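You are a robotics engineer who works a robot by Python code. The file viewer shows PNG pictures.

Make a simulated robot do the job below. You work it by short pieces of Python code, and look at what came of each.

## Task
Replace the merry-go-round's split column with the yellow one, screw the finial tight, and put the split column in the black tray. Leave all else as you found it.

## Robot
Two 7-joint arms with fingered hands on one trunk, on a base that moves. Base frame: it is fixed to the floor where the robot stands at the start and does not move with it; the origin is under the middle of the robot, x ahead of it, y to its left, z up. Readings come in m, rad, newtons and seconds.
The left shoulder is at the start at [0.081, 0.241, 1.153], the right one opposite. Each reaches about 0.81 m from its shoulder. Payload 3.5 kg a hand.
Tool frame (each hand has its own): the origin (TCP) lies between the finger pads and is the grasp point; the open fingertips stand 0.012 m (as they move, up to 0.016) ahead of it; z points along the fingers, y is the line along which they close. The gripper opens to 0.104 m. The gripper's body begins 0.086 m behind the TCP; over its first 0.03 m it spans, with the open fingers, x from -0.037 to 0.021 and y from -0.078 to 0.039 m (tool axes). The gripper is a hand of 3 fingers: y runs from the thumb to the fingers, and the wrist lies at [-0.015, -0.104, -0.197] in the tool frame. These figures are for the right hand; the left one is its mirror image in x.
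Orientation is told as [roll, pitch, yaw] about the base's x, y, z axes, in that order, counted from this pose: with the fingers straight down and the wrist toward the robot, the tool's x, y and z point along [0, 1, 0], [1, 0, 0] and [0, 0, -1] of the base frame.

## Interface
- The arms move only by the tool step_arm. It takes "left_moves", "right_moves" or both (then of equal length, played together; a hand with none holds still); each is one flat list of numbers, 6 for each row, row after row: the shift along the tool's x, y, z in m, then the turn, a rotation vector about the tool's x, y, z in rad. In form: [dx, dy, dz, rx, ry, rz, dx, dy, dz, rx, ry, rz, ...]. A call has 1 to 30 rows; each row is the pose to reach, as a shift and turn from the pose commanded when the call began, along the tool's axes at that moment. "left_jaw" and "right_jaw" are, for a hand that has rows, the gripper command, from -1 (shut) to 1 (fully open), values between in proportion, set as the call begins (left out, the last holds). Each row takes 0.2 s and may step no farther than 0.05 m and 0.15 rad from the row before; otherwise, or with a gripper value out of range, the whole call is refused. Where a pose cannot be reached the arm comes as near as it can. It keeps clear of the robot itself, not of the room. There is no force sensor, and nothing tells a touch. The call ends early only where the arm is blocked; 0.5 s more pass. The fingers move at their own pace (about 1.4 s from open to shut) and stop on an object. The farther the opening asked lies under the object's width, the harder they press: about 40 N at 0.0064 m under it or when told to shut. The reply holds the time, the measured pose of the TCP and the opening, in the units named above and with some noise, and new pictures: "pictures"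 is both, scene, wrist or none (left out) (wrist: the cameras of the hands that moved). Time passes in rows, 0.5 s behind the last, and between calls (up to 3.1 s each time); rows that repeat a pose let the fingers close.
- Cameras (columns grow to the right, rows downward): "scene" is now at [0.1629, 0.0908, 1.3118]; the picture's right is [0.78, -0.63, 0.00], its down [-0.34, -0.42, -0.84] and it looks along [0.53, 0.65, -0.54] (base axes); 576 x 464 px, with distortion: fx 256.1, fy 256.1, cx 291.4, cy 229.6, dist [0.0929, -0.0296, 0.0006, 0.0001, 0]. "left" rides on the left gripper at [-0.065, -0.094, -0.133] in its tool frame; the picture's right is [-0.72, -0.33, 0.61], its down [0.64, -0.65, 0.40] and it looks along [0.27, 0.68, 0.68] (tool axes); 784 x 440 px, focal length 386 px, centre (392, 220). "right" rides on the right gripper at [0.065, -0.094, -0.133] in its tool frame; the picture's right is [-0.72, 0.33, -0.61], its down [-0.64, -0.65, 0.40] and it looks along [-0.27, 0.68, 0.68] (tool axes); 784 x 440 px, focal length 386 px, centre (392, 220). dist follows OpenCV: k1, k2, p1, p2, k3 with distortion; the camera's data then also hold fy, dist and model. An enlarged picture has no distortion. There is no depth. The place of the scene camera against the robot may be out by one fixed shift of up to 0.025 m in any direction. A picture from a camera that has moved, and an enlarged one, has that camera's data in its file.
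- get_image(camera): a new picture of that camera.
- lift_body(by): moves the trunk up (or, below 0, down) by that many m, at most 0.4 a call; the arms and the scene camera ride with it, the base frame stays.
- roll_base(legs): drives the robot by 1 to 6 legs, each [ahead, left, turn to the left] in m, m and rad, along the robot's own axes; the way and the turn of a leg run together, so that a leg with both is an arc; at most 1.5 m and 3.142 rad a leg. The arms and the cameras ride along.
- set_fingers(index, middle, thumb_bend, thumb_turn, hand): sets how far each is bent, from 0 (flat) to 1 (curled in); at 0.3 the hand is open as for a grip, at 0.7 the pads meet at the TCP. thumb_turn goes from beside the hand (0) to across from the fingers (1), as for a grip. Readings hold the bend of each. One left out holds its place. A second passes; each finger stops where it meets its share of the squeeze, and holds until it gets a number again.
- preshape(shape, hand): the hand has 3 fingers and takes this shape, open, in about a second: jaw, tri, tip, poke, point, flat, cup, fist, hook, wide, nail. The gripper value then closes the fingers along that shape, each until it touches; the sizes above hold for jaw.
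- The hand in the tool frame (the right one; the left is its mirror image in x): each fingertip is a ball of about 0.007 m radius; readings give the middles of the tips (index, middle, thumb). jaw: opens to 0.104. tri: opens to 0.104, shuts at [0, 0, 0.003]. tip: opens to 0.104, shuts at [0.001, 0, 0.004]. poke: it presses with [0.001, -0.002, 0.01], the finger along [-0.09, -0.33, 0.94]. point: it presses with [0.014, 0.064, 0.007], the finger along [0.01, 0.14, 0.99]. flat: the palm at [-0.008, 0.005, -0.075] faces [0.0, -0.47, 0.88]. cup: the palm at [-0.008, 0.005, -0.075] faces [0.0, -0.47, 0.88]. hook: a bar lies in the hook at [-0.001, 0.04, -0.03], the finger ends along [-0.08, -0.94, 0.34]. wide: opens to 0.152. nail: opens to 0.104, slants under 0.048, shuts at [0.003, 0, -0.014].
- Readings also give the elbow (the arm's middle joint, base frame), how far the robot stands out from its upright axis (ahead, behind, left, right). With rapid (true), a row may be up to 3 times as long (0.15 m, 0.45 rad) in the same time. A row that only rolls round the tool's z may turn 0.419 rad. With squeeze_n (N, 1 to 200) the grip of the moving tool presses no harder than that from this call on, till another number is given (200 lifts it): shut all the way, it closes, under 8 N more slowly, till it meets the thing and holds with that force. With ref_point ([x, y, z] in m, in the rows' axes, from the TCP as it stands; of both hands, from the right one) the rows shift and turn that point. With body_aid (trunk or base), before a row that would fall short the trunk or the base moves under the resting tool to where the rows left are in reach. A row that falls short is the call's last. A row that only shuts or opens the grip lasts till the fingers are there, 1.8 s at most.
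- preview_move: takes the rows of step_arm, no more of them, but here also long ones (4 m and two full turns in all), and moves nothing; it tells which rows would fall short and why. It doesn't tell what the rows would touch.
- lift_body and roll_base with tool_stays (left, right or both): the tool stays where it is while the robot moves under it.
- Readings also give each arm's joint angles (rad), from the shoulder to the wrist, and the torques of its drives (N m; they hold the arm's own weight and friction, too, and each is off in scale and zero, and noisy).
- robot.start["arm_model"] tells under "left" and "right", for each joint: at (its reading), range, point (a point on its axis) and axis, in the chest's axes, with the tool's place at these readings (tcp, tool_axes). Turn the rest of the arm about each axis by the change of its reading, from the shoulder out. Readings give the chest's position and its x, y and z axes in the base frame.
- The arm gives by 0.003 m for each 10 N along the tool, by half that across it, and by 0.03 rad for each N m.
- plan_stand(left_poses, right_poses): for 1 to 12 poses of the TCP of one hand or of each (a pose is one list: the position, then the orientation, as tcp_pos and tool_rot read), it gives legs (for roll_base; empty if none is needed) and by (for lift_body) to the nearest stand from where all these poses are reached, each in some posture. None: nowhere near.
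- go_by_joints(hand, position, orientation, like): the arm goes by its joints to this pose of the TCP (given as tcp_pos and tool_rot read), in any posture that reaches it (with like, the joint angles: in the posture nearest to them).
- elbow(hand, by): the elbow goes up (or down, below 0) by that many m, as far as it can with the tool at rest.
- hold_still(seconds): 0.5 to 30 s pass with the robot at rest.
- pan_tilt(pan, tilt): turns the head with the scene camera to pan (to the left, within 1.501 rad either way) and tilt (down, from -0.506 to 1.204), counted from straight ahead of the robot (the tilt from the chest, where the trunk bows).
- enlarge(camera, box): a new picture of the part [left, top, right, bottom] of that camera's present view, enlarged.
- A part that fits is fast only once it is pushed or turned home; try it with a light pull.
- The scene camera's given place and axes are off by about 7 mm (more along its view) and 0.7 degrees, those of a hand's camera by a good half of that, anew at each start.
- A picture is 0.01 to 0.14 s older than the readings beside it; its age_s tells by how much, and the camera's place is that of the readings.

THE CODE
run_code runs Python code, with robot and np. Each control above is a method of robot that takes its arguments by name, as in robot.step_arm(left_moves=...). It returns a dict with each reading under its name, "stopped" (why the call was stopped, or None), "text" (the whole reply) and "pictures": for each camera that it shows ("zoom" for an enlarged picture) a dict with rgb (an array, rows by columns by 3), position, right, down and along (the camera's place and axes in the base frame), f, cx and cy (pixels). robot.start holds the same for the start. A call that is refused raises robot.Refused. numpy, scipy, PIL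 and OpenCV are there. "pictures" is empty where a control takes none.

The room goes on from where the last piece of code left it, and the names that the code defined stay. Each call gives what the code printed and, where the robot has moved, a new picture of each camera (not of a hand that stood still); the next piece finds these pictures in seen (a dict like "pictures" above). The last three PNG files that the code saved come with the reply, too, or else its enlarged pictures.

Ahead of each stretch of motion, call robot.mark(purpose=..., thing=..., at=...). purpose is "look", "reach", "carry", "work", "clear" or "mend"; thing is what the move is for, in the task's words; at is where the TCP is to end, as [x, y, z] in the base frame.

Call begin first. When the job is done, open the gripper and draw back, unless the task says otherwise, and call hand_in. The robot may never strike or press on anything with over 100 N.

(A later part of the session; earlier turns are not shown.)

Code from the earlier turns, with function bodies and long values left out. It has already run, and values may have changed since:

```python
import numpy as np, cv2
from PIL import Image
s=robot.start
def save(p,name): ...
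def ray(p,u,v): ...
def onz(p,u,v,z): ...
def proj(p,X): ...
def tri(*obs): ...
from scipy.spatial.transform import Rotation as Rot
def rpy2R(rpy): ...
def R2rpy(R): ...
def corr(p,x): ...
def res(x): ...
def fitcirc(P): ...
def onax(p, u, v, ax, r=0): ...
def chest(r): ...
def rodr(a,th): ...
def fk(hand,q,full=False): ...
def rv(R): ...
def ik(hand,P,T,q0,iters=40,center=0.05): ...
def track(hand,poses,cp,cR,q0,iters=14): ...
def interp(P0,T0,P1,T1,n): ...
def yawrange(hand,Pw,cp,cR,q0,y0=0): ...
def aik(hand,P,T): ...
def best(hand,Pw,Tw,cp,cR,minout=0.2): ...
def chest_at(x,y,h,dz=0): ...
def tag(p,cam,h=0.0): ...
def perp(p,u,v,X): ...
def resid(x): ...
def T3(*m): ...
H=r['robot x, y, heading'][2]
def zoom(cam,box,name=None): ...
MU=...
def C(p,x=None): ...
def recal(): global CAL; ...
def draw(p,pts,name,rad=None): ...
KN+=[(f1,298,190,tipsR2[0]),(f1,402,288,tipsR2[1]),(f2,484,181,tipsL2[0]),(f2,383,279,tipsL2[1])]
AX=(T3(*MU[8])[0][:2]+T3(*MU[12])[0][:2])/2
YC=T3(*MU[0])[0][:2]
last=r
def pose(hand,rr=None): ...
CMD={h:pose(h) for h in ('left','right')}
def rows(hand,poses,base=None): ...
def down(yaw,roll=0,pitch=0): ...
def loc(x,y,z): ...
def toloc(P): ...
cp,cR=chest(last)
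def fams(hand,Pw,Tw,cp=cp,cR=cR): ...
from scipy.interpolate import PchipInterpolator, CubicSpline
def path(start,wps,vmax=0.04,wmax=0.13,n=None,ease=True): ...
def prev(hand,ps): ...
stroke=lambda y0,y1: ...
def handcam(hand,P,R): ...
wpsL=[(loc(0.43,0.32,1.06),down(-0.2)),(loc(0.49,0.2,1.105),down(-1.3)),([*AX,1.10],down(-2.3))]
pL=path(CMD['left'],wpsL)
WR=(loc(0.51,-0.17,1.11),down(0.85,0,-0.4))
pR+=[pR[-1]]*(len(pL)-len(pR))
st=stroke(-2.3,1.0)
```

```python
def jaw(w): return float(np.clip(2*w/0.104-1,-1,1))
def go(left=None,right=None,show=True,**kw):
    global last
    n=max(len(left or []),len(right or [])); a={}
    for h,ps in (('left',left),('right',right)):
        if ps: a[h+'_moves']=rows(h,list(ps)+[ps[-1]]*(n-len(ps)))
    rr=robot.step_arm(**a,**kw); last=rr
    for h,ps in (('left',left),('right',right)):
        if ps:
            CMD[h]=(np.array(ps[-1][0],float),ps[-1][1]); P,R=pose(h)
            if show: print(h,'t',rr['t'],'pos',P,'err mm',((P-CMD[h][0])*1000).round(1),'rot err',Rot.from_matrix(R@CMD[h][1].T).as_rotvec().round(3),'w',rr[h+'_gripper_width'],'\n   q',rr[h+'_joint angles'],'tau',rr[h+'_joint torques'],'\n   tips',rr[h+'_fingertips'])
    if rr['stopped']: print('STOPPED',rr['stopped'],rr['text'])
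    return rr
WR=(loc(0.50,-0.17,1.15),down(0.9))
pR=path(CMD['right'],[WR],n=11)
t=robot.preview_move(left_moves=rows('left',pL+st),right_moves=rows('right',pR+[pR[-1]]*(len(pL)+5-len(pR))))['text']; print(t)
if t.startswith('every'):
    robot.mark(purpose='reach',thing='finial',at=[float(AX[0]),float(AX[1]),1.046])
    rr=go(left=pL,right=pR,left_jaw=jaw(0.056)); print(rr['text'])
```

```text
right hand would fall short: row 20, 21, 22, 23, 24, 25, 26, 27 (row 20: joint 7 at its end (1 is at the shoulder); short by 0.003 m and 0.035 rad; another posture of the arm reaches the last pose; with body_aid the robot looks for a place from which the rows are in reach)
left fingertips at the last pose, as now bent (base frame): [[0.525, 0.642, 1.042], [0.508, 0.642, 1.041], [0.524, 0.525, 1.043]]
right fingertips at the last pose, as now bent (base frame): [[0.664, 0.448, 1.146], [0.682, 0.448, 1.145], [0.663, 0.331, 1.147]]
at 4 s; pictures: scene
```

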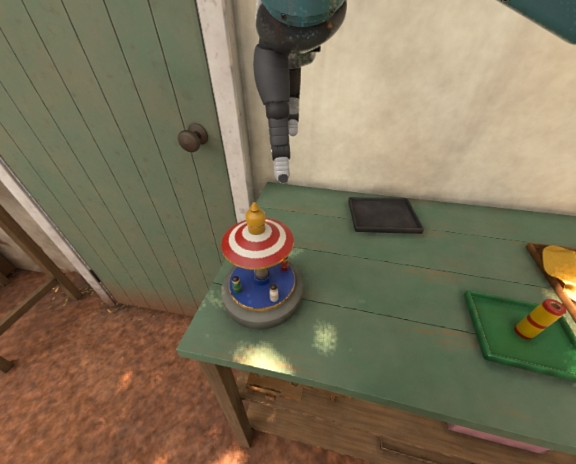

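```python
BTp=np.array([0.895,0.468])
for nm,P,yaws in [('col',[*AX,0.98],(0,0.4,0.8,1.2)),('colup',[*AX,1.145],(0,0.4,0.8,1.2)),('yel',[*YC,0.924],(-0.4,0,0.4,0.8)),('blk',[*BTp,0.925],(-0.4,0,0.4,0.8)),('wait',loc(0.5,-0.17,1.15),(0.4,0.6,0.8))]:
    for yaw in yaws:
        print(nm,yaw)
        for f in fams('right',P,down(yaw)):
            if f[2][0]>0.3 and f[0]>0.08: print('    ',*f)
```

```text
col 0
     0.44 27 [ 1.88  0.04 -1.63  1.7   1.06 -1.56  1.67] [ 0.38 -0.22  1.19]
     0.11 3 [ 2.6  -0.29 -2.35  1.7   1.74 -0.72  1.83] [ 0.28 -0.13  1.35]
     0.44 27 [ 1.88  0.04 -1.63  1.7  -2.08  1.56 -1.47] [ 0.38 -0.22  1.19]
     0.11 3 [ 2.6  -0.29 -2.35  1.7  -1.4   0.72 -1.31] [ 0.28 -0.13  1.35]
col 0.4
     0.57 39 [ 1.83  0.17 -1.58  1.77  1.04 -1.34  1.28] [ 0.38 -0.26  1.18]
     0.11 3 [ 2.65 -0.25 -2.45  1.77  1.66 -0.37  1.55] [ 0.28 -0.15  1.37]
     0.57 33 [ 1.83  0.17 -1.58  1.77 -2.1   1.34 -1.86] [ 0.38 -0.26  1.18]
     0.11 3 [ 2.65 -0.25 -2.45  1.77 -1.48  0.37 -1.59] [ 0.28 -0.15  1.37]
col 0.8
     0.66 41 [ 1.81  0.26 -1.57  1.75  1.2  -1.09  0.8 ] [ 0.38 -0.29  1.17]
     0.66 36 [ 1.87  0.26 -1.63  1.75 -1.91  1.04 -2.32] [ 0.38 -0.29  1.19]
col 1.2
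     0.68 37 [ 1.83  0.28 -1.6   1.63  1.55 -0.92  0.18] [ 0.38 -0.3   1.18]
     0.2 6 [ 2.41  0.03 -2.36  1.63 -0.47  0.32  2.73] [ 0.33 -0.23  1.32]
     0.14 7 [ 1.01 -0.26 -0.44  1.63 -2.56  1.86  2.82] [ 0.31 -0.15  0.98]
colup 0
     0.42 22 [ 2.27  0.02 -1.55  1.48  1.45 -1.58  1.46] [ 0.34 -0.22  1.31]
     0.11 3 [ 2.86 -0.19 -2.26  1.48  2.24 -0.94  1.27] [ 0.22 -0.16  1.41]
     0.42 22 [ 2.27  0.02 -1.55  1.48 -1.69  1.58 -1.68] [ 0.34 -0.22  1.31]
     0.11 3 [ 2.86 -0.19 -2.26  1.48 -0.9   0.94 -1.87] [ 0.22 -0.16  1.41]
colup 0.4
     0.55 29 [ 2.29  0.14 -1.58  1.56  1.54 -1.31  1.09] [ 0.34 -0.25  1.31]
     0.55 29 [ 2.29  0.14 -1.58  1.56 -1.6   1.31 -2.05] [ 0.34 -0.25  1.31]
colup 0.8
     0.62 32 [ 2.22  0.22 -1.54  1.54  1.68 -1.16  0.61] [ 0.35 -0.28  1.29]
     0.48 30 [ 2.12  0.21 -1.42  1.54 -1.56  1.26 -2.53] [ 0.36 -0.27  1.27]
colup 1.2
     0.63 31 [ 2.21  0.23 -1.59  1.41  2.   -1.07  0.02] [ 0.35 -0.28  1.29]
     0.3 11 [ 2.66  0.06 -2.27  1.41 -0.24  0.74  2.66] [ 0.28 -0.23  1.38]
yel -0.4
     0.11 6 [ 2.47 -0.26  2.42  2.4  -0.76 -0.79 -2.1 ] [ 0.32 -0.18  1.33]
     0.11 6 [ 2.47 -0.26  2.42  2.4   2.38  0.79  1.04] [ 0.32 -0.18  1.33]
yel 0
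     0.19 13 [ 2.4  -0.17  2.29  2.32 -1.04 -1.07 -2.29] [ 0.33 -0.21  1.32]
     0.19 13 [ 2.4  -0.17  2.29  2.32  2.1   1.07  0.85] [ 0.33 -0.21  1.32]
yel 0.4
     0.12 4 [ 2.63  0.19  2.44  2.18 -1.45 -0.84 -2.57] [ 0.28 -0.31  1.37]
     0.32 19 [ 2.37 -0.06  2.24  2.18 -1.32 -1.21 -2.49] [ 0.34 -0.24  1.32]
     0.12 4 [2.63 0.19 2.44 2.18 1.69 0.84 0.57] [ 0.28 -0.31  1.37]
     0.32 19 [ 2.37 -0.06  2.24  2.18  1.82  1.21  0.66] [ 0.34 -0.24  1.32]
yel 0.8
     0.14 5 [ 2.56  0.22  2.42  2.01 -1.78 -1.01 -2.61] [ 0.29 -0.32  1.35]
     0.36 16 [ 2.27 -0.04  2.16  2.01 -1.53 -1.43 -2.64] [ 0.35 -0.25  1.29]
     0.14 5 [2.56 0.22 2.42 2.01 1.36 1.01 0.54] [ 0.29 -0.32  1.35]
     0.36 16 [ 2.31 -0.01  2.2   2.01  1.58  1.37  0.5 ] [ 0.34 -0.26  1.3 ]
blk -0.4
     0.76 49 [ 1.68  0.36 -1.57  0.87  0.99 -1.15  1.04] [ 0.37 -0.32  1.14]
     0.76 26 [ 1.71  0.36 -1.64  0.87 -2.09  1.12 -2.09] [ 0.37 -0.32  1.14]
     0.18 10 [ 1.28 -0.15  0.21  0.87  2.66  1.34 -2.82] [ 0.36 -0.2   1.04]
blk 0
     0.86 53 [ 1.68  0.45 -1.55  0.9   1.21 -0.96  0.56] [ 0.36 -0.35  1.14]
     0.12 9 [ 2.   -0.28  2.4   0.9  -1.89 -0.62 -0.63] [ 0.37 -0.18  1.21]
     0.46 30 [ 1.87  0.42 -2.01  0.9  -1.59  0.77 -2.54] [ 0.37 -0.34  1.18]
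     0.16 12 [ 1.33 -0.22  0.58  0.9   2.68  1.28  2.85] [ 0.36 -0.19  1.06]
     0.12 9 [ 2.   -0.28  2.4   0.9   1.25  0.62  2.52] [ 0.37 -0.18  1.21]
blk 0.4
     0.68 72 [ 1.78  0.42 -1.84  0.71  1.9  -0.79 -0.18] [ 0.37 -0.34  1.16]
     0.24 32 [ 1.35  0.18 -0.24  0.71 -2.6   1.27  2.76] [ 0.37 -0.29  1.07]
     0.24 26 [ 1.92 -0.16  2.31  0.71  1.48  0.87  2.07] [ 0.38 -0.21  1.19]
blk 0.8
wait 0.4
     0.6 22 [ 2.36  0.86 -1.68  1.91  1.67 -1.27  0.7 ] [ 0.26 -0.45  1.28]
     0.57 22 [ 2.19  0.86 -1.47  1.91 -1.55  1.39 -2.44] [ 0.28 -0.45  1.25]
wait 0.6
     0.65 24 [ 2.31  0.89 -1.63  1.86  1.76 -1.23  0.43] [ 0.26 -0.46  1.27]
     0.32 23 [ 1.9   0.83 -1.1   1.86 -1.58  1.52 -2.68] [ 0.3  -0.45  1.2 ]
wait 0.8
     0.72 24 [ 2.24  0.89 -1.57  1.79  1.87 -1.24  0.17] [ 0.27 -0.46  1.25]
     0.09 14 [ 1.73  0.76 -0.86  1.79 -1.57  1.62 -2.92] [ 0.31 -0.43  1.17]
at 4 s; pictures: none, as the robot has not moved
```

```python
for yaw in (0,0.4,0.8,1.2,1.6):
    print('yel',yaw)
    o=aik('right',cR.T@(np.r_[YC,0.924]-cp),cR.T@down(yaw))
    if o is None: continue
    q,E,mg=o
    for i in range(0,len(q),3):
        if q[i,2]<2 or True:
            e=toloc(cp+cR@E[i])
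            if e[1]<-0.33: print('    ',round(mg[i],2),q[i].round(2),e.round(2))
```

```text
.96]
     0.19 [ 0.2   0.68  0.43  2.32  0.8  -1.77  0.2 ] [ 0.11 -0.44  0.93]
     0.1 [ 0.29  0.51  0.47  2.32  0.69 -1.91  0.05] [ 0.14 -0.4   0.9 ]
     0.19 [-0.53  1.34  0.67  2.32 -2.11  1.14 -2.47] [ 0.07 -0.54  1.1 ]
     0.19 [-0.2   1.19  0.46  2.32 -2.14  1.3  -2.58] [ 0.07 -0.52  1.05]
     0.19 [-0.03  1.02  0.4   2.32 -2.19  1.47 -2.69] [ 0.08 -0.5   1.  ]
     0.19 [ 0.1   0.85  0.4   2.32 -2.25  1.63 -2.81] [ 0.09 -0.47  0.96]
     0.06 [ 0.2   0.68  0.43  2.32 -2.34  1.77 -2.94] [ 0.11 -0.44  0.93]
     0.11 [-0.12  2.45 -0.43  2.32  0.02 -0.28  2.33] [ 0.17 -0.44  1.36]
     0.19 [-0.02  2.28 -0.4   2.32  0.56 -0.34  1.7 ] [ 0.14 -0.47  1.33]
     0.19 [ 0.1   2.11 -0.4   2.32  0.84 -0.47  1.31] [ 0.12 -0.5   1.3 ]
     0.19 [ 0.28  1.95 -0.46  2.32  0.98 -0.63  1.08] [ 0.1  -0.53  1.25]
     0.19 [ 0.63  1.79 -0.7   2.32  1.03 -0.79  0.92] [ 0.08 -0.54  1.21]
     0.19 [ 1.65  1.7  -1.61  2.32  1.05 -0.96  0.79] [ 0.07 -0.54  1.15]
     0.1 [ 2.61  1.8  -2.47  2.32  1.03 -1.14  0.67] [ 0.07 -0.54  1.1 ]
     0.19 [ 0.02  2.23 -0.4   2.32 -2.46  0.38 -1.6 ] [ 0.13 -0.49  1.32]
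     0.19 [ 0.15  2.06 -0.41  2.32 -2.24  0.52 -1.92] [ 0.11 -0.51  1.28]
     0.19 [ 0.36  1.89 -0.51  2.32 -2.14  0.68 -2.12] [ 0.09 -0.53  1.24]
     0.19 [ 0.86  1.74 -0.89  2.32 -2.1   0.85 -2.27] [ 0.08 -0.54  1.19]
     0.19 [ 2.08  1.72 -2.01  2.32 -2.1   1.02 -2.39] [ 0.07 -0.54  1.14]
yel 0.4
     0.04 [ 2.74  0.33  2.52  2.18 -1.51 -0.65 -2.59] [ 0.25 -0.35  1.38]
     0.33 [-0.54  1.33  0.72  2.18  1.39 -1.03  0.05] [ 0.06 -0.54  1.1 ]
     0.33 [-0.2   1.18  0.51  2.18  1.32 -1.21  0.01] [ 0.07 -0.52  1.05]
     0.33 [-0.02  1.02  0.45  2.18  1.25 -1.4  -0.05] [ 0.08 -0.5   1.  ]
     0.33 [ 0.11  0.86  0.45  2.18  1.17 -1.58 -0.12] [ 0.09 -0.48  0.96]
     0.26 [ 0.22  0.7   0.48  2.18  1.08 -1.75 -0.2 ] [ 0.12 -0.44  0.93]
     0.09 [ 0.33  0.54  0.53  2.18  0.97 -1.91 -0.3 ] [ 0.14 -0.41  0.91]
     0.04 [2.74 0.33 2.52 2.18 1.63 0.65 0.55] [ 0.25 -0.35  1.38]
     0.09 [ 0.26  0.65  0.5   2.18 -2.1   1.8   2.91] [ 0.13 -0.43  0.92]
     0.04 [ 0.37  0.49  0.55  2.18 -2.22  1.96  2.8 ] [ 0.15 -0.4   0.9 ]
     0.11 [-0.15  2.45 -0.49  2.18 -1.8  -0.2  -2.5 ] [ 0.18 -0.44  1.36]
     0.33 [ 0.01  2.24 -0.45  2.18  2.26 -0.08 -0.39] [ 0.14 -0.48  1.32]
     0.33 [ 0.15  2.08 -0.46  2.18  1.72 -0.26  0.07] [ 0.11 -0.51  1.29]
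     0.33 [ 0.35  1.92 -0.54  2.18  1.59 -0.45  0.12] [ 0.09 -0.53  1.25]
     0.33 [ 0.77  1.78 -0.83  2.18  1.51 -0.64  0.11] [ 0.07 -0.54  1.2 ]
     0.33 [ 1.77  1.72 -1.72  2.18  1.45 -0.84  0.09] [ 0.06 -0.54  1.15]
     0.14 [ 2.61  1.81 -2.42  2.18  1.39 -1.03  0.05] [ 0.06 -0.54  1.1 ]
     0.11 [-0.15  2.45 -0.49  2.18  1.34  0.2   0.64] [ 0.18 -0.44  1.36]
     0.27 [-0.04  2.29 -0.46  2.18  0.03  0.05  1.88] [ 0.14 -0.47  1.33]
yel 0.8
     0.05 [ 2.67  0.36  2.51  2.01 -1.92 -0.83 -2.54] [ 0.26 -0.36  1.36]
     0.51 [-0.62  1.44  0.75  2.01  1.79 -1.   -0.55] [ 0.08 -0.54  1.12]
     0.51 [-0.15  1.29  0.42  2.01  1.67 -1.18 -0.52] [ 0.08 -0.53  1.08]
     0.51 [ 0.03  1.14  0.36  2.01  1.57 -1.36 -0.51] [ 0.09 -0.52  1.03]
     0.46 [ 0.16  0.98  0.38  2.01  1.46 -1.54 -0.52] [ 0.1  -0.5   0.99]
     0.28 [ 0.26  0.82  0.42  2.01  1.36 -1.72 -0.55] [ 0.12 -0.47  0.96]
     0.11 [ 0.36  0.67  0.47  2.01  1.24 -1.9  -0.6 ] [ 0.15 -0.44  0.93]
     0.05 [2.67 0.36 2.51 2.01 1.22 0.83 0.6 ] [ 0.26 -0.36  1.36]
     0.41 [-0.62  1.44  0.75  2.01 -1.35  1.    2.59] [ 0.08 -0.54  1.12]
     0.38 [-0.15  1.29  0.42  2.01 -1.47  1.18  2.62] [ 0.08 -0.53  1.08]
     0.37 [ 0.03  1.14  0.36  2.01 -1.58  1.36  2.63] [ 0.09 -0.52  1.03]
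     0.38 [ 0.16  0.98  0.38  2.01 -1.68  1.54  2.62] [ 0.1  -0.5   0.99]
     0.28 [ 0.26  0.82  0.42  2.01 -1.78  1.72  2.59] [ 0.12 -0.47  0.96]
     0.11 [ 0.36  0.67  0.47  2.01 -1.9   1.9   2.54] [ 0.15 -0.44  0.93]
     0.07 [-0.27  2.5  -0.48  2.01 -2.38 -0.53 -2.22] [ 0.2  -0.43  1.35]
     0.08 [-0.17  2.34 -0.42  2.01 -2.79 -0.43 -1.89] [ 0.17 -0.46  1.34]
     0.34 [ 0.06  2.03 -0.36  2.01  2.52 -0.48 -1.04] [ 0.12 -0.51  1.27]
     0.51 [ 0.23  1.87 -0.4   2.01  2.21 -0.61 -0.79] [ 0.1  -0.53  1.23]
     0.51 [ 0.62  1.72 -0.66  2.01  1.99 -0.77 -0.65] [ 0.09 -0.54  1.19]
     0.51 [ 2.12  1.67 -2.03  2.01  1.83 -0.94 -0.57] [ 0.08 -0.54  1.14]
     0.12 [-0.23  2.45 -0.46  2.01  0.64  0.49  1.01] [ 0.19 -0.44  1.35]
     0.28 [-0.13  2.29 -0.41  2.01  0.19  0.41  1.4 ] [ 0.16 -0.47  1.33]
     0.43 [-0.02  2.13 -0.37  2.01 -0.33  0.43  1.85] [ 0.14 -0.5   1.3 ]
     0.51 [ 0.11  1.97 -0.37  2.01 -0.74  0.52  2.2 ] [ 0.11 -0.52  1.26]
     0.51 [ 0.32  1.82 -0.44  2.01 -1.02  0.66  2.41] [ 0.1  -0.54  1.22]
     0.48 [ 0.94  1.68 -0.94  2.01 -1.21  0.82  2.52] [ 0.09 -0.54  1.17]
     0.18 [ 2.52  1.7  -2.39  2.01 -1.35  1.    2.59] [ 0.08 -0.54  1.12]
yel 1.2
     0.09 [ 2.52  1.53 -2.48  1.82  2.14 -1.08 -1.1 ] [ 0.12 -0.54  1.16]
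     0.69 [ 0.32  1.44 -0.14  1.82  1.98 -1.24 -1.01] [ 0.11 -0.54  1.11]
     0.61 [ 0.28  1.28  0.03  1.82  1.85 -1.4  -0.95] [ 0.12 -0.53  1.07]
     0.44 [ 0.32  1.12  0.14  1.82  1.72 -1.56 -0.92] [ 0.13 -0.51  1.03]
     0.27 [ 0.37  0.96  0.22  1.82  1.6  -1.73 -0.9 ] [ 0.14 -0.49  1.  ]
     0.1 [ 0.44  0.81  0.31  1.82  1.48 -1.91 -0.91] [ 0.16 -0.46  0.97]
     0.05 [2.56 0.33 2.52 1.82 0.98 1.07 0.52] [ 0.29 -0.35  1.34]
     0.69 [ 0.43  1.49 -0.3   1.82 -1.11  1.18  2.1 ] [ 0.12 -0.54  1.13]
     0.66 [ 0.28  1.33 -0.01  1.82 -1.25  1.34  2.17] [ 0.12 -0.53  1.09]
     0.5 [ 0.3   1.17  0.1   1.82 -1.38  1.51  2.21] [ 0.12 -0.52  1.04]
     0.33 [ 0.35  1.02  0.19  1.82 -1.5   1.68  2.24] [ 0.14 -0.5   1.01]
     0.16 [ 0.41  0.86  0.28  1.82 -1.62  1.85  2.24] [ 0.15 -0.47  0.97]
     0.07 [-0.38  2.49 -0.4   1.82 -2.67 -0.8  -2.26] [ 0.22 -0.43  1.34]
     0.14 [-0.18  2.03 -0.14  1.82  2.73 -0.78 -1.53] [ 0.15 -0.51  1.27]
     0.39 [-0.14  1.87 -0.04  1.82  2.47 -0.87 -1.33] [ 0.13 -0.53  1.23]
     0.6 [-0.17  1.71  0.12  1.82  2.26 -0.99 -1.18] [ 0.12 -0.54  1.19]
     0.03 [-0.4   2.54 -0.43  1.82  0.56  0.83  0.82] [ 0.23 -0.42  1.34]
     0.17 [-0.33  2.39 -0.34  1.82  0.29  0.76  1.04] [ 0.21 -0.45  1.33]
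     0.33 [-0.26  2.24 -0.26  1.82 -0.02  0.73  1.29] [ 0.18 -0.48  1.31]
     0.48 [-0.2   2.08 -0.17  1.82 -0.32  0.76  1.53] [ 0.16 -0.5   1.28]
     0.64 [-0.15  1.93 -0.08  1.82 -0.59  0.84  1.75] [ 0.14 -0.52  1.24]
     0.69 [-0.14  1.77  0.05  1.82 -0.82  0.95  1.92] [ 0.13 -0.54  1.2 ]
     0.53 [-0.62  1.61  0.66  1.82 -1.    1.08  2.04] [ 0.12 -0.54  1.16]
yel 1.6
     0.2 [ 2.32  1.35 -2.36  1.66  2.34 -1.26 -1.54] [ 0.16 -0.53  1.18]
     0.62 [ 1.56  1.41 -1.47  1.66  2.18 -1.38 -1.44] [ 0.16 -0.53  1.14]
     0.49 [ 0.9   1.33 -0.67  1.66  2.03 -1.52 -1.36] [ 0.16 -0.53  1.1 ]
     0.34 [ 0.67  1.2  -0.3   1.66  1.9  -1.67 -1.3 ] [ 0.16 -0.52  1.06]
     0.19 [ 0.6   1.05 -0.09  1.66  1.77 -1.82 -1.25] [ 0.17 -0.5   1.03]
     0.03 [ 0.6   0.91  0.06  1.66  1.64 -1.98 -1.23] [ 0.18 -0.48  1.  ]
     0.02 [ 2.46  1.32 -2.54  1.66 -0.74  1.22  1.56] [ 0.17 -0.53  1.2 ]
     0.67 [ 1.87  1.41 -1.82  1.66 -0.91  1.34  1.67] [ 0.16 -0.53  1.16]
     0.53 [ 1.05  1.37 -0.87  1.66 -1.06  1.47  1.76] [ 0.16 -0.53  1.12]
     0.39 [ 0.72  1.25 -0.39  1.66 -1.2   1.62  1.83] [ 0.16 -0.52  1.08]
     0.24 [ 0.61  1.1  -0.15  1.66 -1.33  1.77  1.87] [ 0.17 -0.51  1.04]
     0.08 [ 0.59  0.96  0.01  1.66 -1.46  1.93  1.9 ] [ 0.18 -0.49  1.01]
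     0.21 [-0.46  2.01  0.19  1.66  2.65 -1.1  -1.77] [ 0.18 -0.51  1.24]
     0.4 [-0.59  1.87  0.46  1.66  2.46 -1.19 -1.63] [ 0.17 -0.52  1.21]
     0.14 [-1.01  1.76  1.02  1.66  2.28 -1.3  -1.51] [ 0.16 -0.53  1.17]
     0.16 [-0.47  2.4  -0.21  1.66  0.12  1.02  0.89] [ 0.23 -0.45  1.31]
     0.31 [-0.44  2.26 -0.08  1.66 -0.12  1.02  1.08] [ 0.21 -0.47  1.29]
     0.46 [-0.43  2.11  0.07  1.66 -0.34  1.06  1.26] [ 0.19 -0.5   1.27]
     0.6 [-0.49  1.96  0.26  1.66 -0.56  1.13  1.42] [ 0.18 -0.52  1.23]
     0.47 [-0.68  1.83  0.6   1.66 -0.74  1.22  1.56] [ 0.17 -0.53  1.2 ]
at 4 s; pictures: none, as the robot has not moved
```

```python
for P,yaw in [(loc(0.50,-0.17,1.17),0.5),(loc(0.46,-0.17,1.17),0.5),(loc(0.44,-0.17,1.17),0.55)]:
    q=handcam('right',P,down(yaw)); print(toloc(P),yaw,toloc(q['position']),[proj(q,[*AX,z]).round() for z in (1.10,1.05,0.99,0.89)])
WR=(loc(0.46,-0.18,1.17),down(0.5))
for yy in (0.0,0.2,0.4):
    seq=[WR,([*AX,1.1],down(0.5)),([*AX,0.98],down(0.5)),([*AX,1.145],down(0.5)),([*BTp,1.0],down(0.1)),([*BTp,0.925],down(0.1)),([*BTp,0.98],down(0.1)),([*YC,0.98],down(yy)),([*YC,0.924],down(yy)),([*YC,0.98],down(yy)),(loc(0.5,-0.15,1.14),down(0.4)),([*AX,1.145],down(0.5)),([*AX,0.98],down(0.5))]
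    print(yy,prev('right',seq))
```

```text
[ 0.5  -0.17  1.17] 0.5 [ 0.3876 -0.1582  1.3029] [array([118., -20.]), array([108.,  39.]), array([99., 93.]), array([ 89., 158.])]
[ 0.46 -0.17  1.17] 0.5 [ 0.3476 -0.1582  1.3029] [array([185.,  -9.]), array([169.,  43.]), array([153.,  92.]), array([135., 152.])]
[ 0.44 -0.17  1.17] 0.55 [ 0.3272 -0.1639  1.3029] [array([230.,   1.]), array([210.,  49.]), array([192.,  94.]), array([168., 150.])]
0.0 every row is in reach
0.2 every row is in reach
0.4 right hand would fall short: row 8, 9, 10 (row 8: joint 7 at its end (1 is at the shoulder); short by 0.012 m and 0.017 rad; another posture of the arm reaches the last pose; with body_aid the robot looks for a place from which the rows are in reach)
at 4 s; pictures: scene
```

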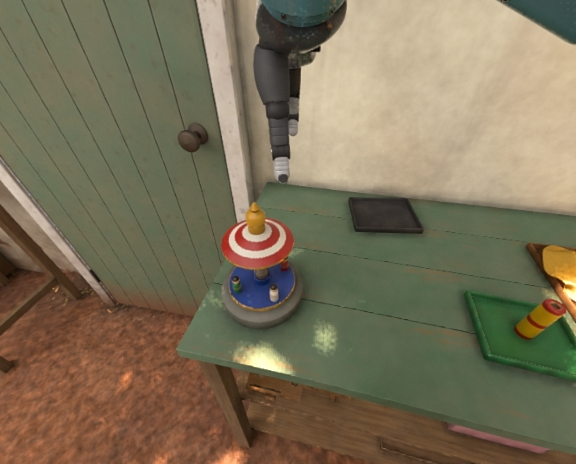

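```python
WR=(loc(0.47,-0.19,1.17),down(0.5))
pR=path(CMD['right'],[WR],n=11)
t=robot.preview_move(left_moves=rows('left',pL+st),right_moves=rows('right',pR+[pR[-1]]*(len(pL)+5-len(pR))))['text']; print(t)
if t.startswith('every'):
    robot.mark(purpose='reach',thing='finial',at=[float(AX[0]),float(AX[1]),1.046])
    rr=go(left=pL,right=pR,left_jaw=jaw(0.056)); print(rr['text'])
```

```text
every row is in reach
left fingertips at the last pose, as now bent (base frame): [[0.525, 0.642, 1.042], [0.508, 0.642, 1.041], [0.524, 0.525, 1.043]]
right fingertips at the last pose, as now bent (base frame): [[0.674, 0.411, 1.166], [0.69, 0.405, 1.165], [0.627, 0.304, 1.167]]
left t 9.7 pos [0.5199 0.5837 1.0993] err mm [-2.9 -0.1 -0.7] rot err [-0.001  0.004  0.002] w 0.0558 
   q [1.693, 0.232, -0.909, 1.119, 1.92, -1.983, -1.185] tau [13.99, 0.2, 4.41, 2.48, 0.4, 0.1, 0.15] 
   tips [[-0.0065, 0.0354, 0.0035], [0.0111, 0.0352, 0.0046], [0.0003, -0.036, 0.0028]]
right t 9.7 pos [0.6542 0.3574 1.1696] err mm [ 0.5  0.3 -0.4] rot err [-0.    -0.004 -0.004] w 0.1035 
   q [1.97, 0.909, -1.094, 1.957, -1.546, 1.581, -2.553] tau [10.31, -1.39, 5.87, -2.74, -0.32, -0.3, 0.0] 
   tips [[0.006, 0.0584, 0.0034], [-0.0111, 0.0589, 0.0042], [0.0003, -0.0588, 0.002]]
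t: 9.7
left_tcp_pos: [0.5199, 0.5837, 1.0993]
left_tool_rot: [-0.004, -0.001, -1.689]
left_gripper_width: 0.0558
left_shape: jaw
left_bend: [0.49, 0.49, 0.49, 1.0]
left_fingertips: [[-0.0065, 0.0354, 0.0035], [0.0111, 0.0352, 0.0046], [0.0003, -0.036, 0.0028]]
left_joint angles: [1.693, 0.232, -0.909, 1.119, 1.92, -1.983, -1.185]
left_joint torques: [13.99, 0.2, 4.41, 2.48, 0.4, 0.1, 0.15]
left_elbow: [0.3047, 0.6969, 1.1541]
right_tcp_pos: [0.6542, 0.3574, 1.1696]
right_tool_rot: [-0.004, -0.002, 1.105]
right_gripper_width: 0.1035
right_shape: jaw
right_bend: [0.3, 0.3, 0.3, 0.97]
right_fingertips: [[0.006, 0.0584, 0.0034], [-0.0111, 0.0589, 0.0042], [0.0003, -0.0588, 0.002]]
right_joint angles: [1.97, 0.909, -1.094, 1.957, -1.546, 1.581, -2.553]
right_joint torques: [10.31, -1.39, 5.87, -2.74, -0.32, -0.3, 0.0]
right_elbow: [0.6481, 0.0227, 1.2147]
left joints allow a turn about the tool's z of: [0.524, -4.363]
right joints allow a turn about the tool's z of: [2.618, -0.349]
trunk travel left (down, up): [-0.25, 0.504]
robot x, y, heading: [0.1597, 0.2445, 0.609]
stands out: [0.632, 0.24, 0.366, 0.536]
chest position: [0.2078, 0.2788, 1.1592]
chest axes: [[0.8085, 0.5638, -0.1688], [-0.572, 0.8202, -0.0001], [0.1384, 0.0966, 0.9857]]
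head pan, tilt: [0.0, 0.723]
at 10 s; pictures: scene, right, left
```

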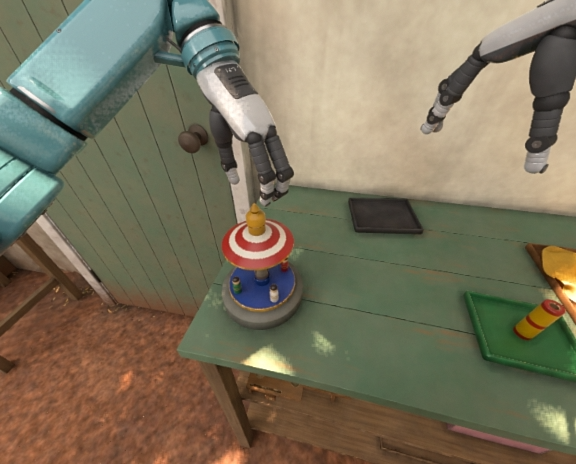

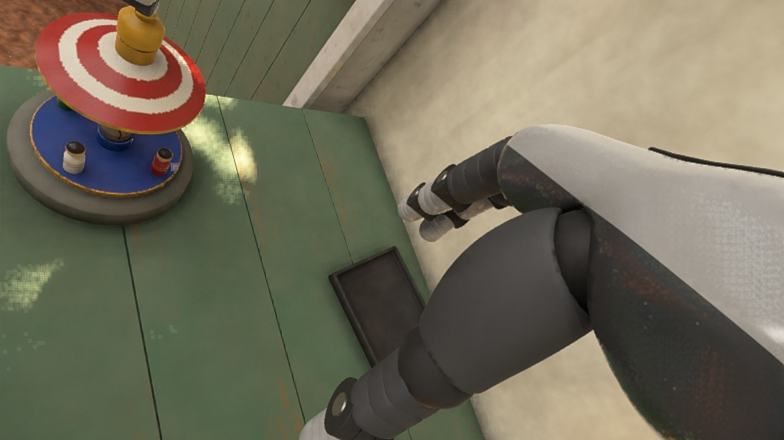

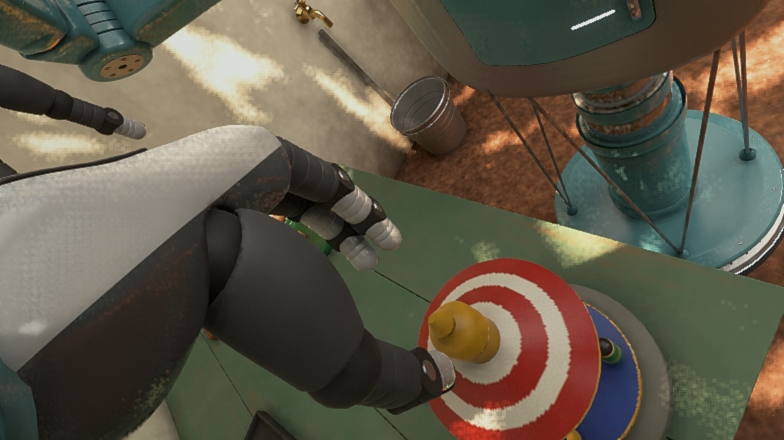

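```python
c1=zoom('left',[400,270,530,400]); c2=zoom('right',[0,0,220,225]); c3=zoom('scene',[215,150,305,260])
draw(c1,[np.r_[AX,z] for z in (1.0671,1.0569,1.033)],'a.png')
draw(c2,[np.r_[AX,z] for z in (1.0671,1.0569,1.033,0.887)],'b.png')
draw(c3,[np.r_[AX,z] for z in (1.0671,1.0569,1.033)]+[pose('left')[0]+pose('left')[1]@np.array(t) for t in last['left_fingertips']],'c.png')
```

```text
a.png 274.2 153.1
a.png 309.6 168.4
a.png 383.7 200.7
b.png 288.0 -3.7
b.png 282.9 17.7
b.png 272.0 63.8
b.png 224.1 264.8
c.png 262.8 226.6
c.png 265.3 249.5
c.png 270.8 300.2
c.png 309.2 210.8
c.png 347.9 190.4
c.png 181.7 122.1
at 10 s; pictures: a.png, b.png, c.png
```

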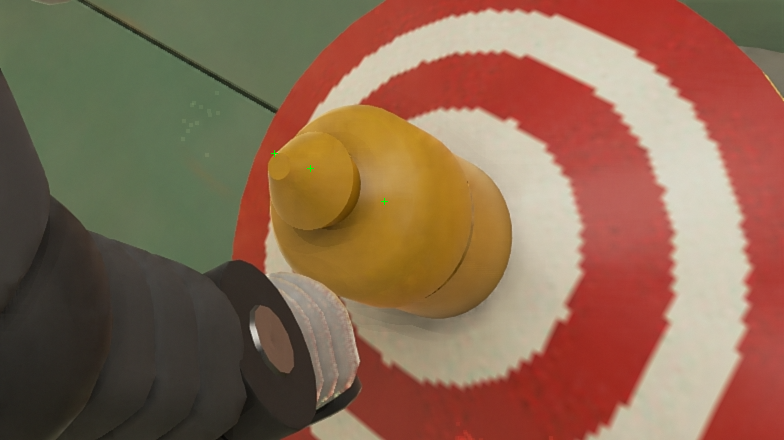

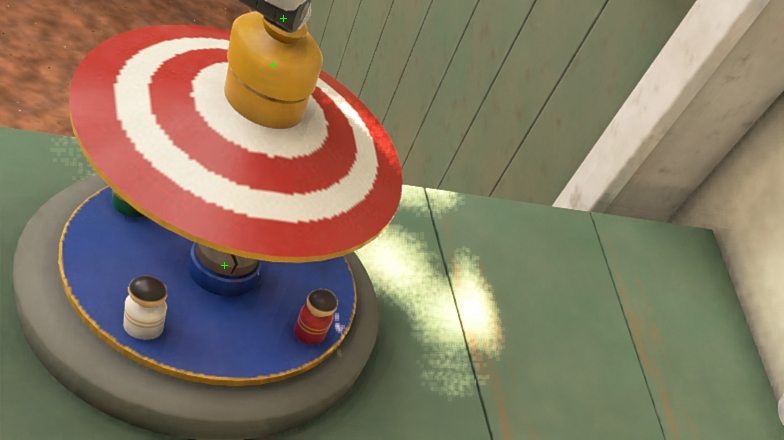

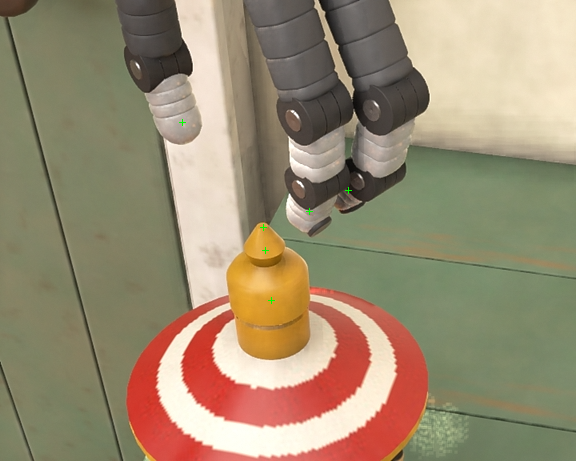

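```python
MU[8]+=[(c1,279,170),(c3,263,225)]; MU[12]+=[(c1,315,181),(c3,264.5,247)]; MU[11]+=[(c2,147,293)]
PL,RLc=pose('left'); KN+=[(c3,179,120,PL+RLc@np.array(last['left_fingertips'][2]))]
recal()
for i in (0,8,12,11): print(T3(*MU[i]))
print(T3((c1,279,170),(c3,263,225)))
```

```text
cal [[-0.0031  0.001  -0.0037]
 [-0.0041  0.0055 -0.0054]
 [ 0.0013 -0.0013 -0.0014]
 [-0.0037 -0.     -0.0008]
 [-0.0006 -0.0014  0.0033]
 [-0.     -0.0022 -0.0016]
 [-0.0004  0.0006 -0.0052]
 [-0.0007 -0.0027  0.001 ]
 [-0.0171  0.0028  0.    ]] 0.3845511459224084
(array([0.7242, 0.1605, 0.929 ]), [0.0003, 0.0005, 0.0003, 0.0004, 0.0003])
(array([0.5245, 0.5848, 1.0654]), [0.0002, 0.0001, 0.0004, 0.0001, 0.0004])
(array([0.5242, 0.5847, 1.0556]), [0.0006, 0.0008, 0.0002, 0.0003, 0.0006])
(array([0.5036, 0.5379, 0.9158]), [0.0003, 0.0005, 0.0008])
(array([0.5246, 0.585 , 1.0657]), [0.0002, 0.0002])
at 10 s; pictures: none, as the robot has not moved
```

```python
AX=np.array([0.5244,0.5848]); ZF=1.0445
def rebase(*hs):
    for h in hs: CMD[h]=pose(h)
rebase('left','right')
robot.mark(purpose='reach',thing='finial',at=[*map(float,AX),ZF])
Y0=-2.2
rr=go(left=[([*AX,1.085],down(-2.26)),([*AX,1.065],down(-2.22)),([*AX,1.05],down(Y0)),([*AX,ZF],down(Y0))])
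err=pose('left')[0]-CMD['left'][0]
if np.linalg.norm(err)<0.0015:
    rr=go(left=[CMD['left']],left_jaw=-1,squeeze_n=35)
    d1=zoom('left',[330,210,490,370]); d2=zoom('scene',[215,170,305,330])
```

```text
left t 10.9 pos [0.5268 0.5855 1.0445] err mm [2.4 0.7 0. ] rot err [ 0.001 -0.002  0.001] w 0.0558 
   q [1.651, 0.333, -1.079, 1.229, 1.965, -1.775, -1.176] tau [13.76, 0.44, 5.0, 1.89, 0.41, 0.11, 0.12] 
   tips [[-0.0065, 0.0354, 0.0035], [0.0111, 0.0352, 0.0046], [0.0003, -0.036, 0.0028]]
at 11 s; pictures: scene, left
```

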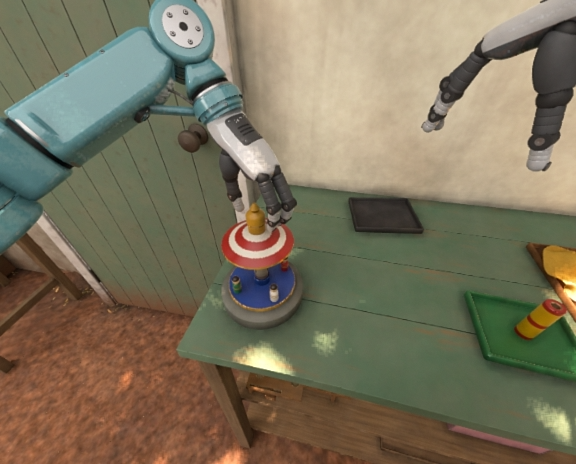

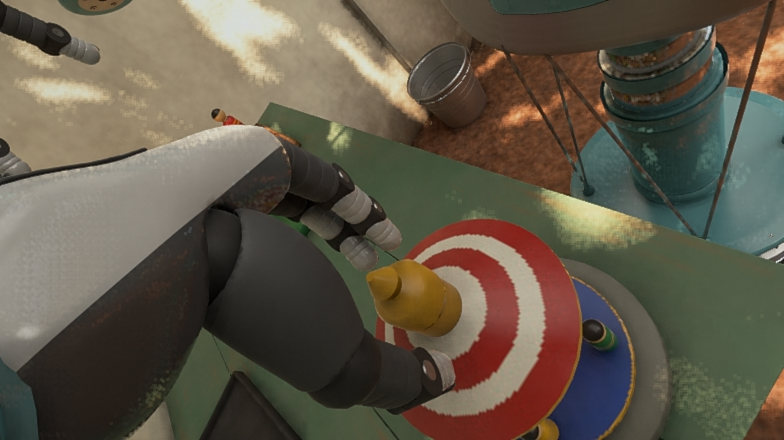

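```python
rebase('left')
rr=go(left=[([*AX,ZF],down(Y0))])
err=pose('left')[0]-CMD['left'][0]
if np.linalg.norm(err)<0.0015:
    rr=go(left=[CMD['left']],left_jaw=-1,squeeze_n=35)
    d1=zoom('left',[330,210,490,370]); d2=zoom('scene',[215,170,305,330]); d3=zoom('right',[0,0,220,225])
```

```text
left t 11.5 pos [0.5234 0.5853 1.044 ] err mm [-1.   0.5 -0.5] rot err [ 0.002 -0.002  0.001] w 0.0558 
   q [1.646, 0.344, -1.075, 1.25, 1.967, -1.773, -1.168] tau [13.77, 0.2, 4.9, 2.12, 0.51, 0.08, 0.13] 
   tips [[-0.0065, 0.0354, 0.0035], [0.0111, 0.0352, 0.0046], [0.0003, -0.036, 0.0028]]
left t 13.6 pos [0.5239 0.5849 1.0437] err mm [-0.5  0.1 -0.8] rot err [ 0.001 -0.002  0.001] w 0.0189 
   q [1.646, 0.342, -1.075, 1.248, 1.967, -1.773, -1.168] tau [14.59, 0.4, 4.88, 1.64, 0.47, -0.37, 0.09] 
   tips [[-0.0053, 0.0181, 0.0041], [0.0111, 0.0147, 0.0045], [0.0003, -0.0179, 0.0028]]
at 14 s; pictures: scene, left, 057_zoom.png, 058_zoom.png, 059_zoom.png
```

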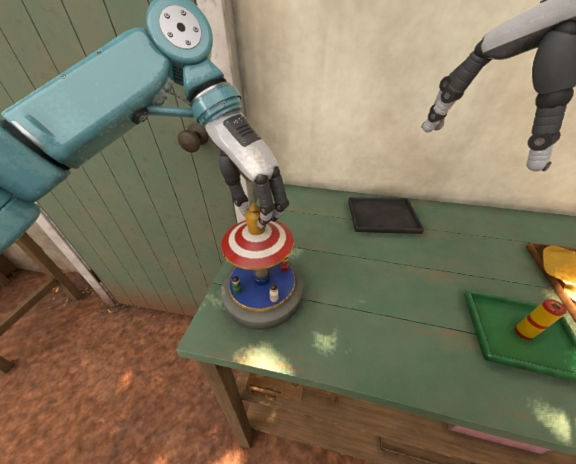

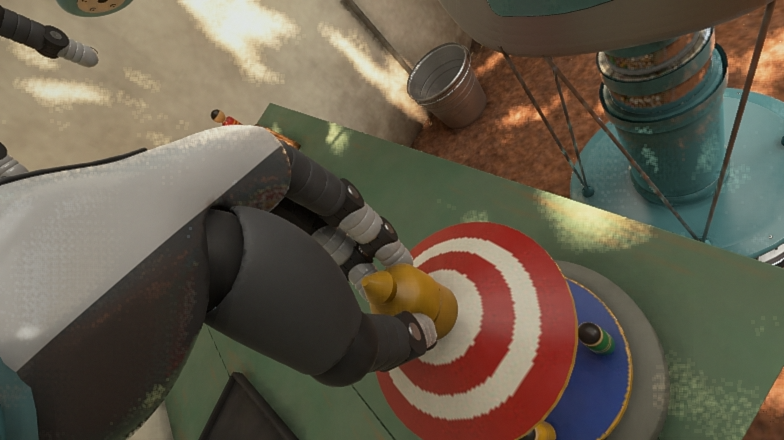

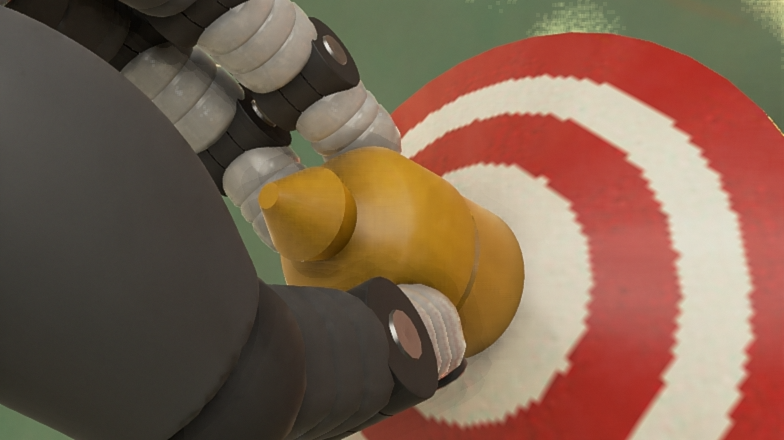

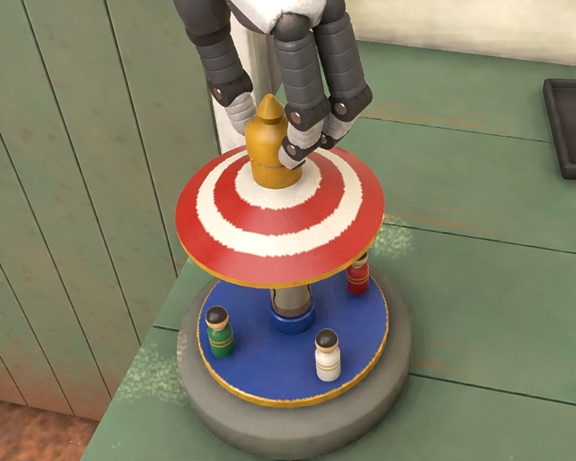

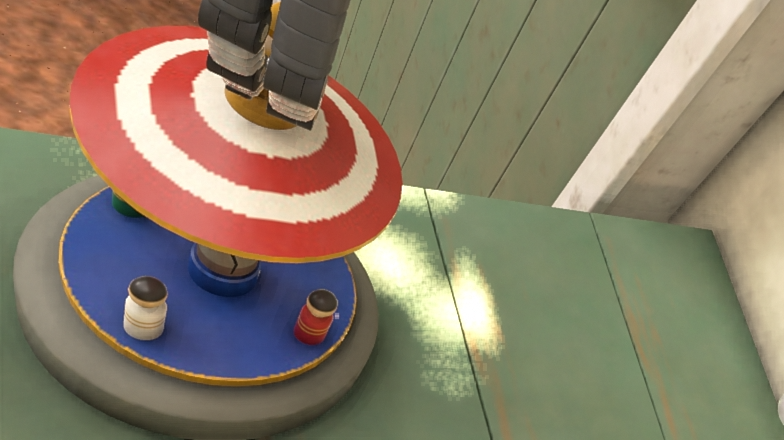

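```python
robot.mark(purpose='work',thing='finial',at=[*map(float,AX),ZF])
rr=go(left=[([*AX,ZF],down(y)) for y in (Y0+0.1,Y0+0.23,Y0+0.35)])
d4=zoom('scene',[215,170,305,330]); d5=zoom('right',[0,0,220,225]); d6=zoom('left',[330,210,490,370])
```

```text
left t 14.7 pos [0.5233 0.5852 1.0436] err mm [-1.1  0.4 -0.9] rot err [-0.004  0.001  0.003] w 0.0167 
   q [1.625, 0.471, -1.084, 1.457, 1.909, -1.557, -0.817] tau [13.11, -0.59, 5.33, 1.44, 0.38, 0.68, 0.04] 
   tips [[-0.009, 0.0159, 0.0035], [0.0118, 0.0155, 0.0044], [-0.0008, -0.0174, 0.0025]]
at 15 s; pictures: scene, left, 062_zoom.png, 063_zoom.png, 064_zoom.png
```

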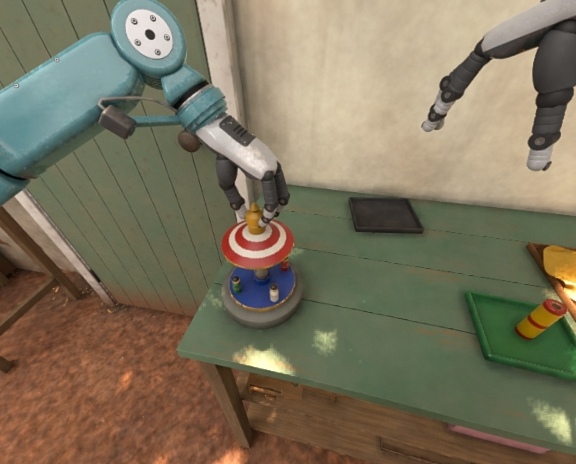

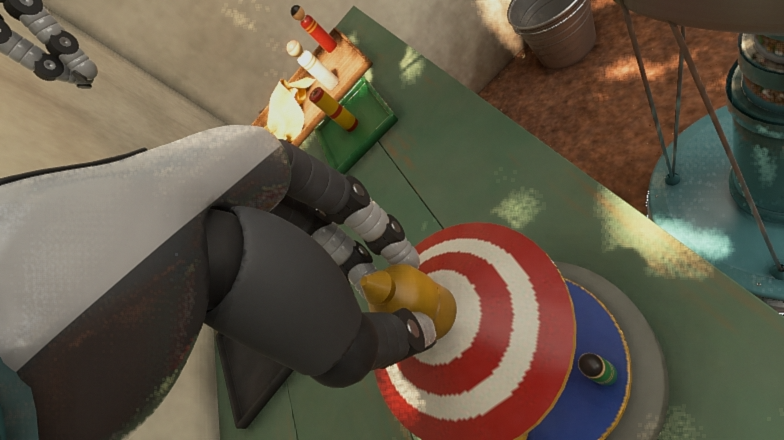

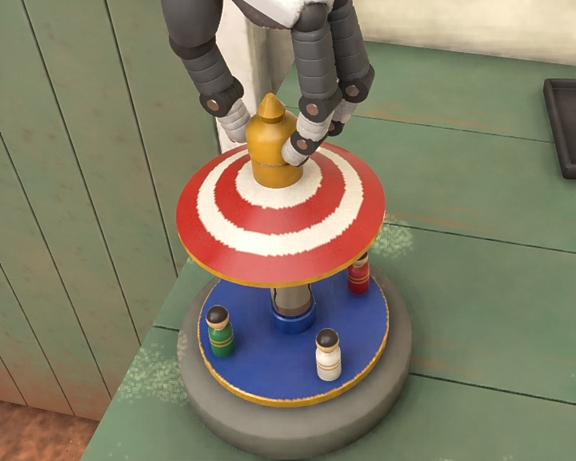

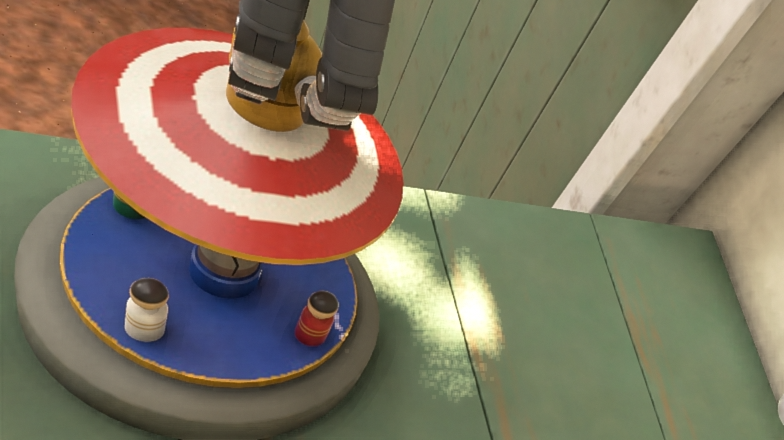

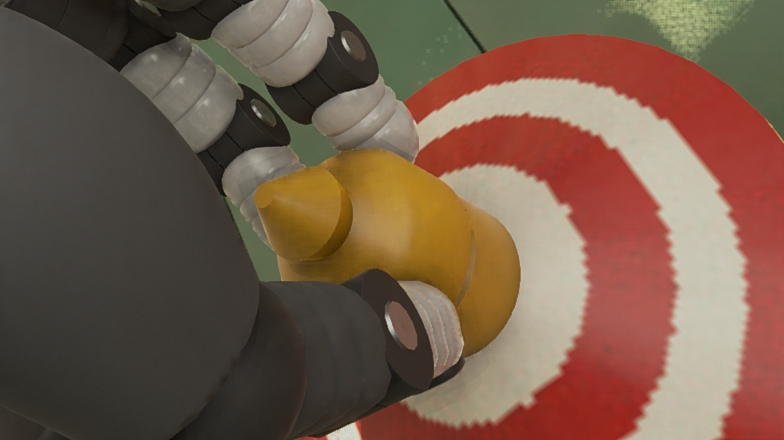

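```python
def enh(p,box,sc=3,sig=9,gain=8):
    im=p['rgb'][box[1]:box[3],box[0]:box[2]].astype(np.float32); g=im[...,0]*0.6+im[...,1]*0.4
    g=cv2.GaussianBlur(g,(0,0),1.0); h=(g-cv2.GaussianBlur(g,(0,0),sig))*gain+128
    return cv2.resize(np.clip(h,0,255).astype(np.uint8),None,fx=sc,fy=sc,interpolation=cv2.INTER_CUBIC)
Image.fromarray(np.hstack([enh(d1,(250,135,530,330),2,gain=14),enh(d6,(250,135,530,330),2,gain=14)])).save('a.png')
d7=zoom('scene',[238,198,278,242]); d8=zoom('left',[355,250,470,345])
save(d7,'b.png'); save(d8,'c.png')
```

```text
at 15 s; pictures: a.png, b.png, c.png
```

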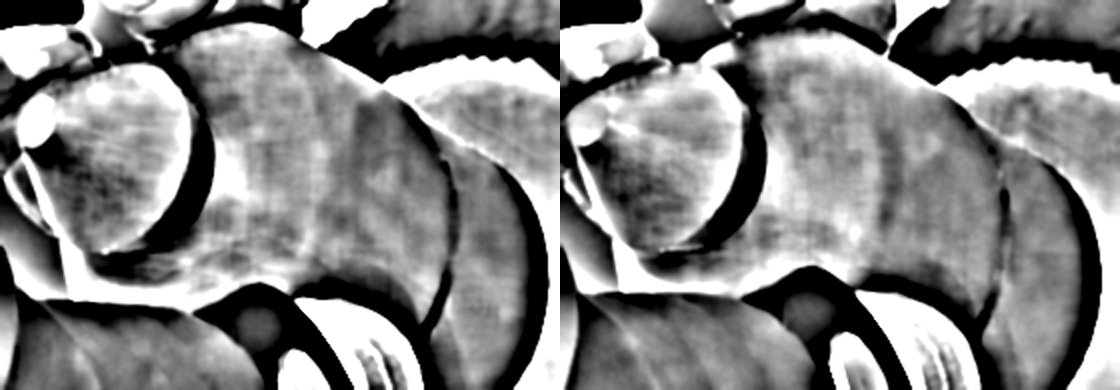

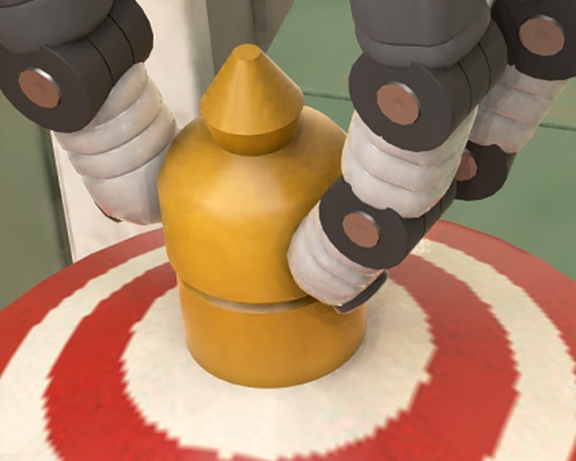

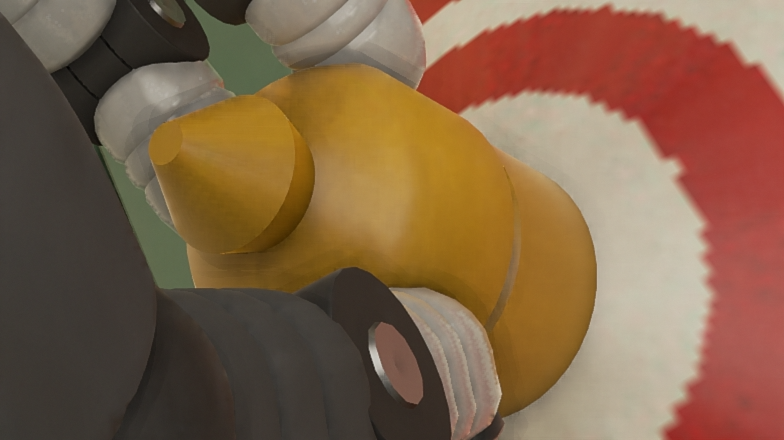

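```python
def avgzoom(cam,box,n=6):
    ps=[zoom(cam,box) for _ in range(n)]; p=dict(ps[0]); p['f32']=np.mean([q['rgb'].astype(np.float32) for q in ps],0); p['rgb']=p['f32'].round().astype(np.uint8); return p
LB=[355,250,470,345]; SB=[238,198,278,242]
e0=avgzoom('left',LB); print(np.abs(e0['f32']-d8['rgb']).mean())
def turn(y0,y1,z0,z1,step=0.24,ax=None):
    ax=AX if ax is None else ax
    N=max(2,int(np.ceil(abs(y1-y0)/step))+1); w=np.ones(N); w[0]=0.5; w[-1]=0.5; a=np.cumsum(w)/w.sum()
    return [([*ax,z0+(z1-z0)*f],down(y0+(y1-y0)*f)) for f in a]
Y1=0.94
ps=turn(Y0+0.35,Y1,ZF,ZF+0.001)
print(prev('left',ps))
```

```text
9.999061
every row is in reach
at 15 s; pictures: scene, 071_zoom.png, 072_zoom.png, 073_zoom.png
```

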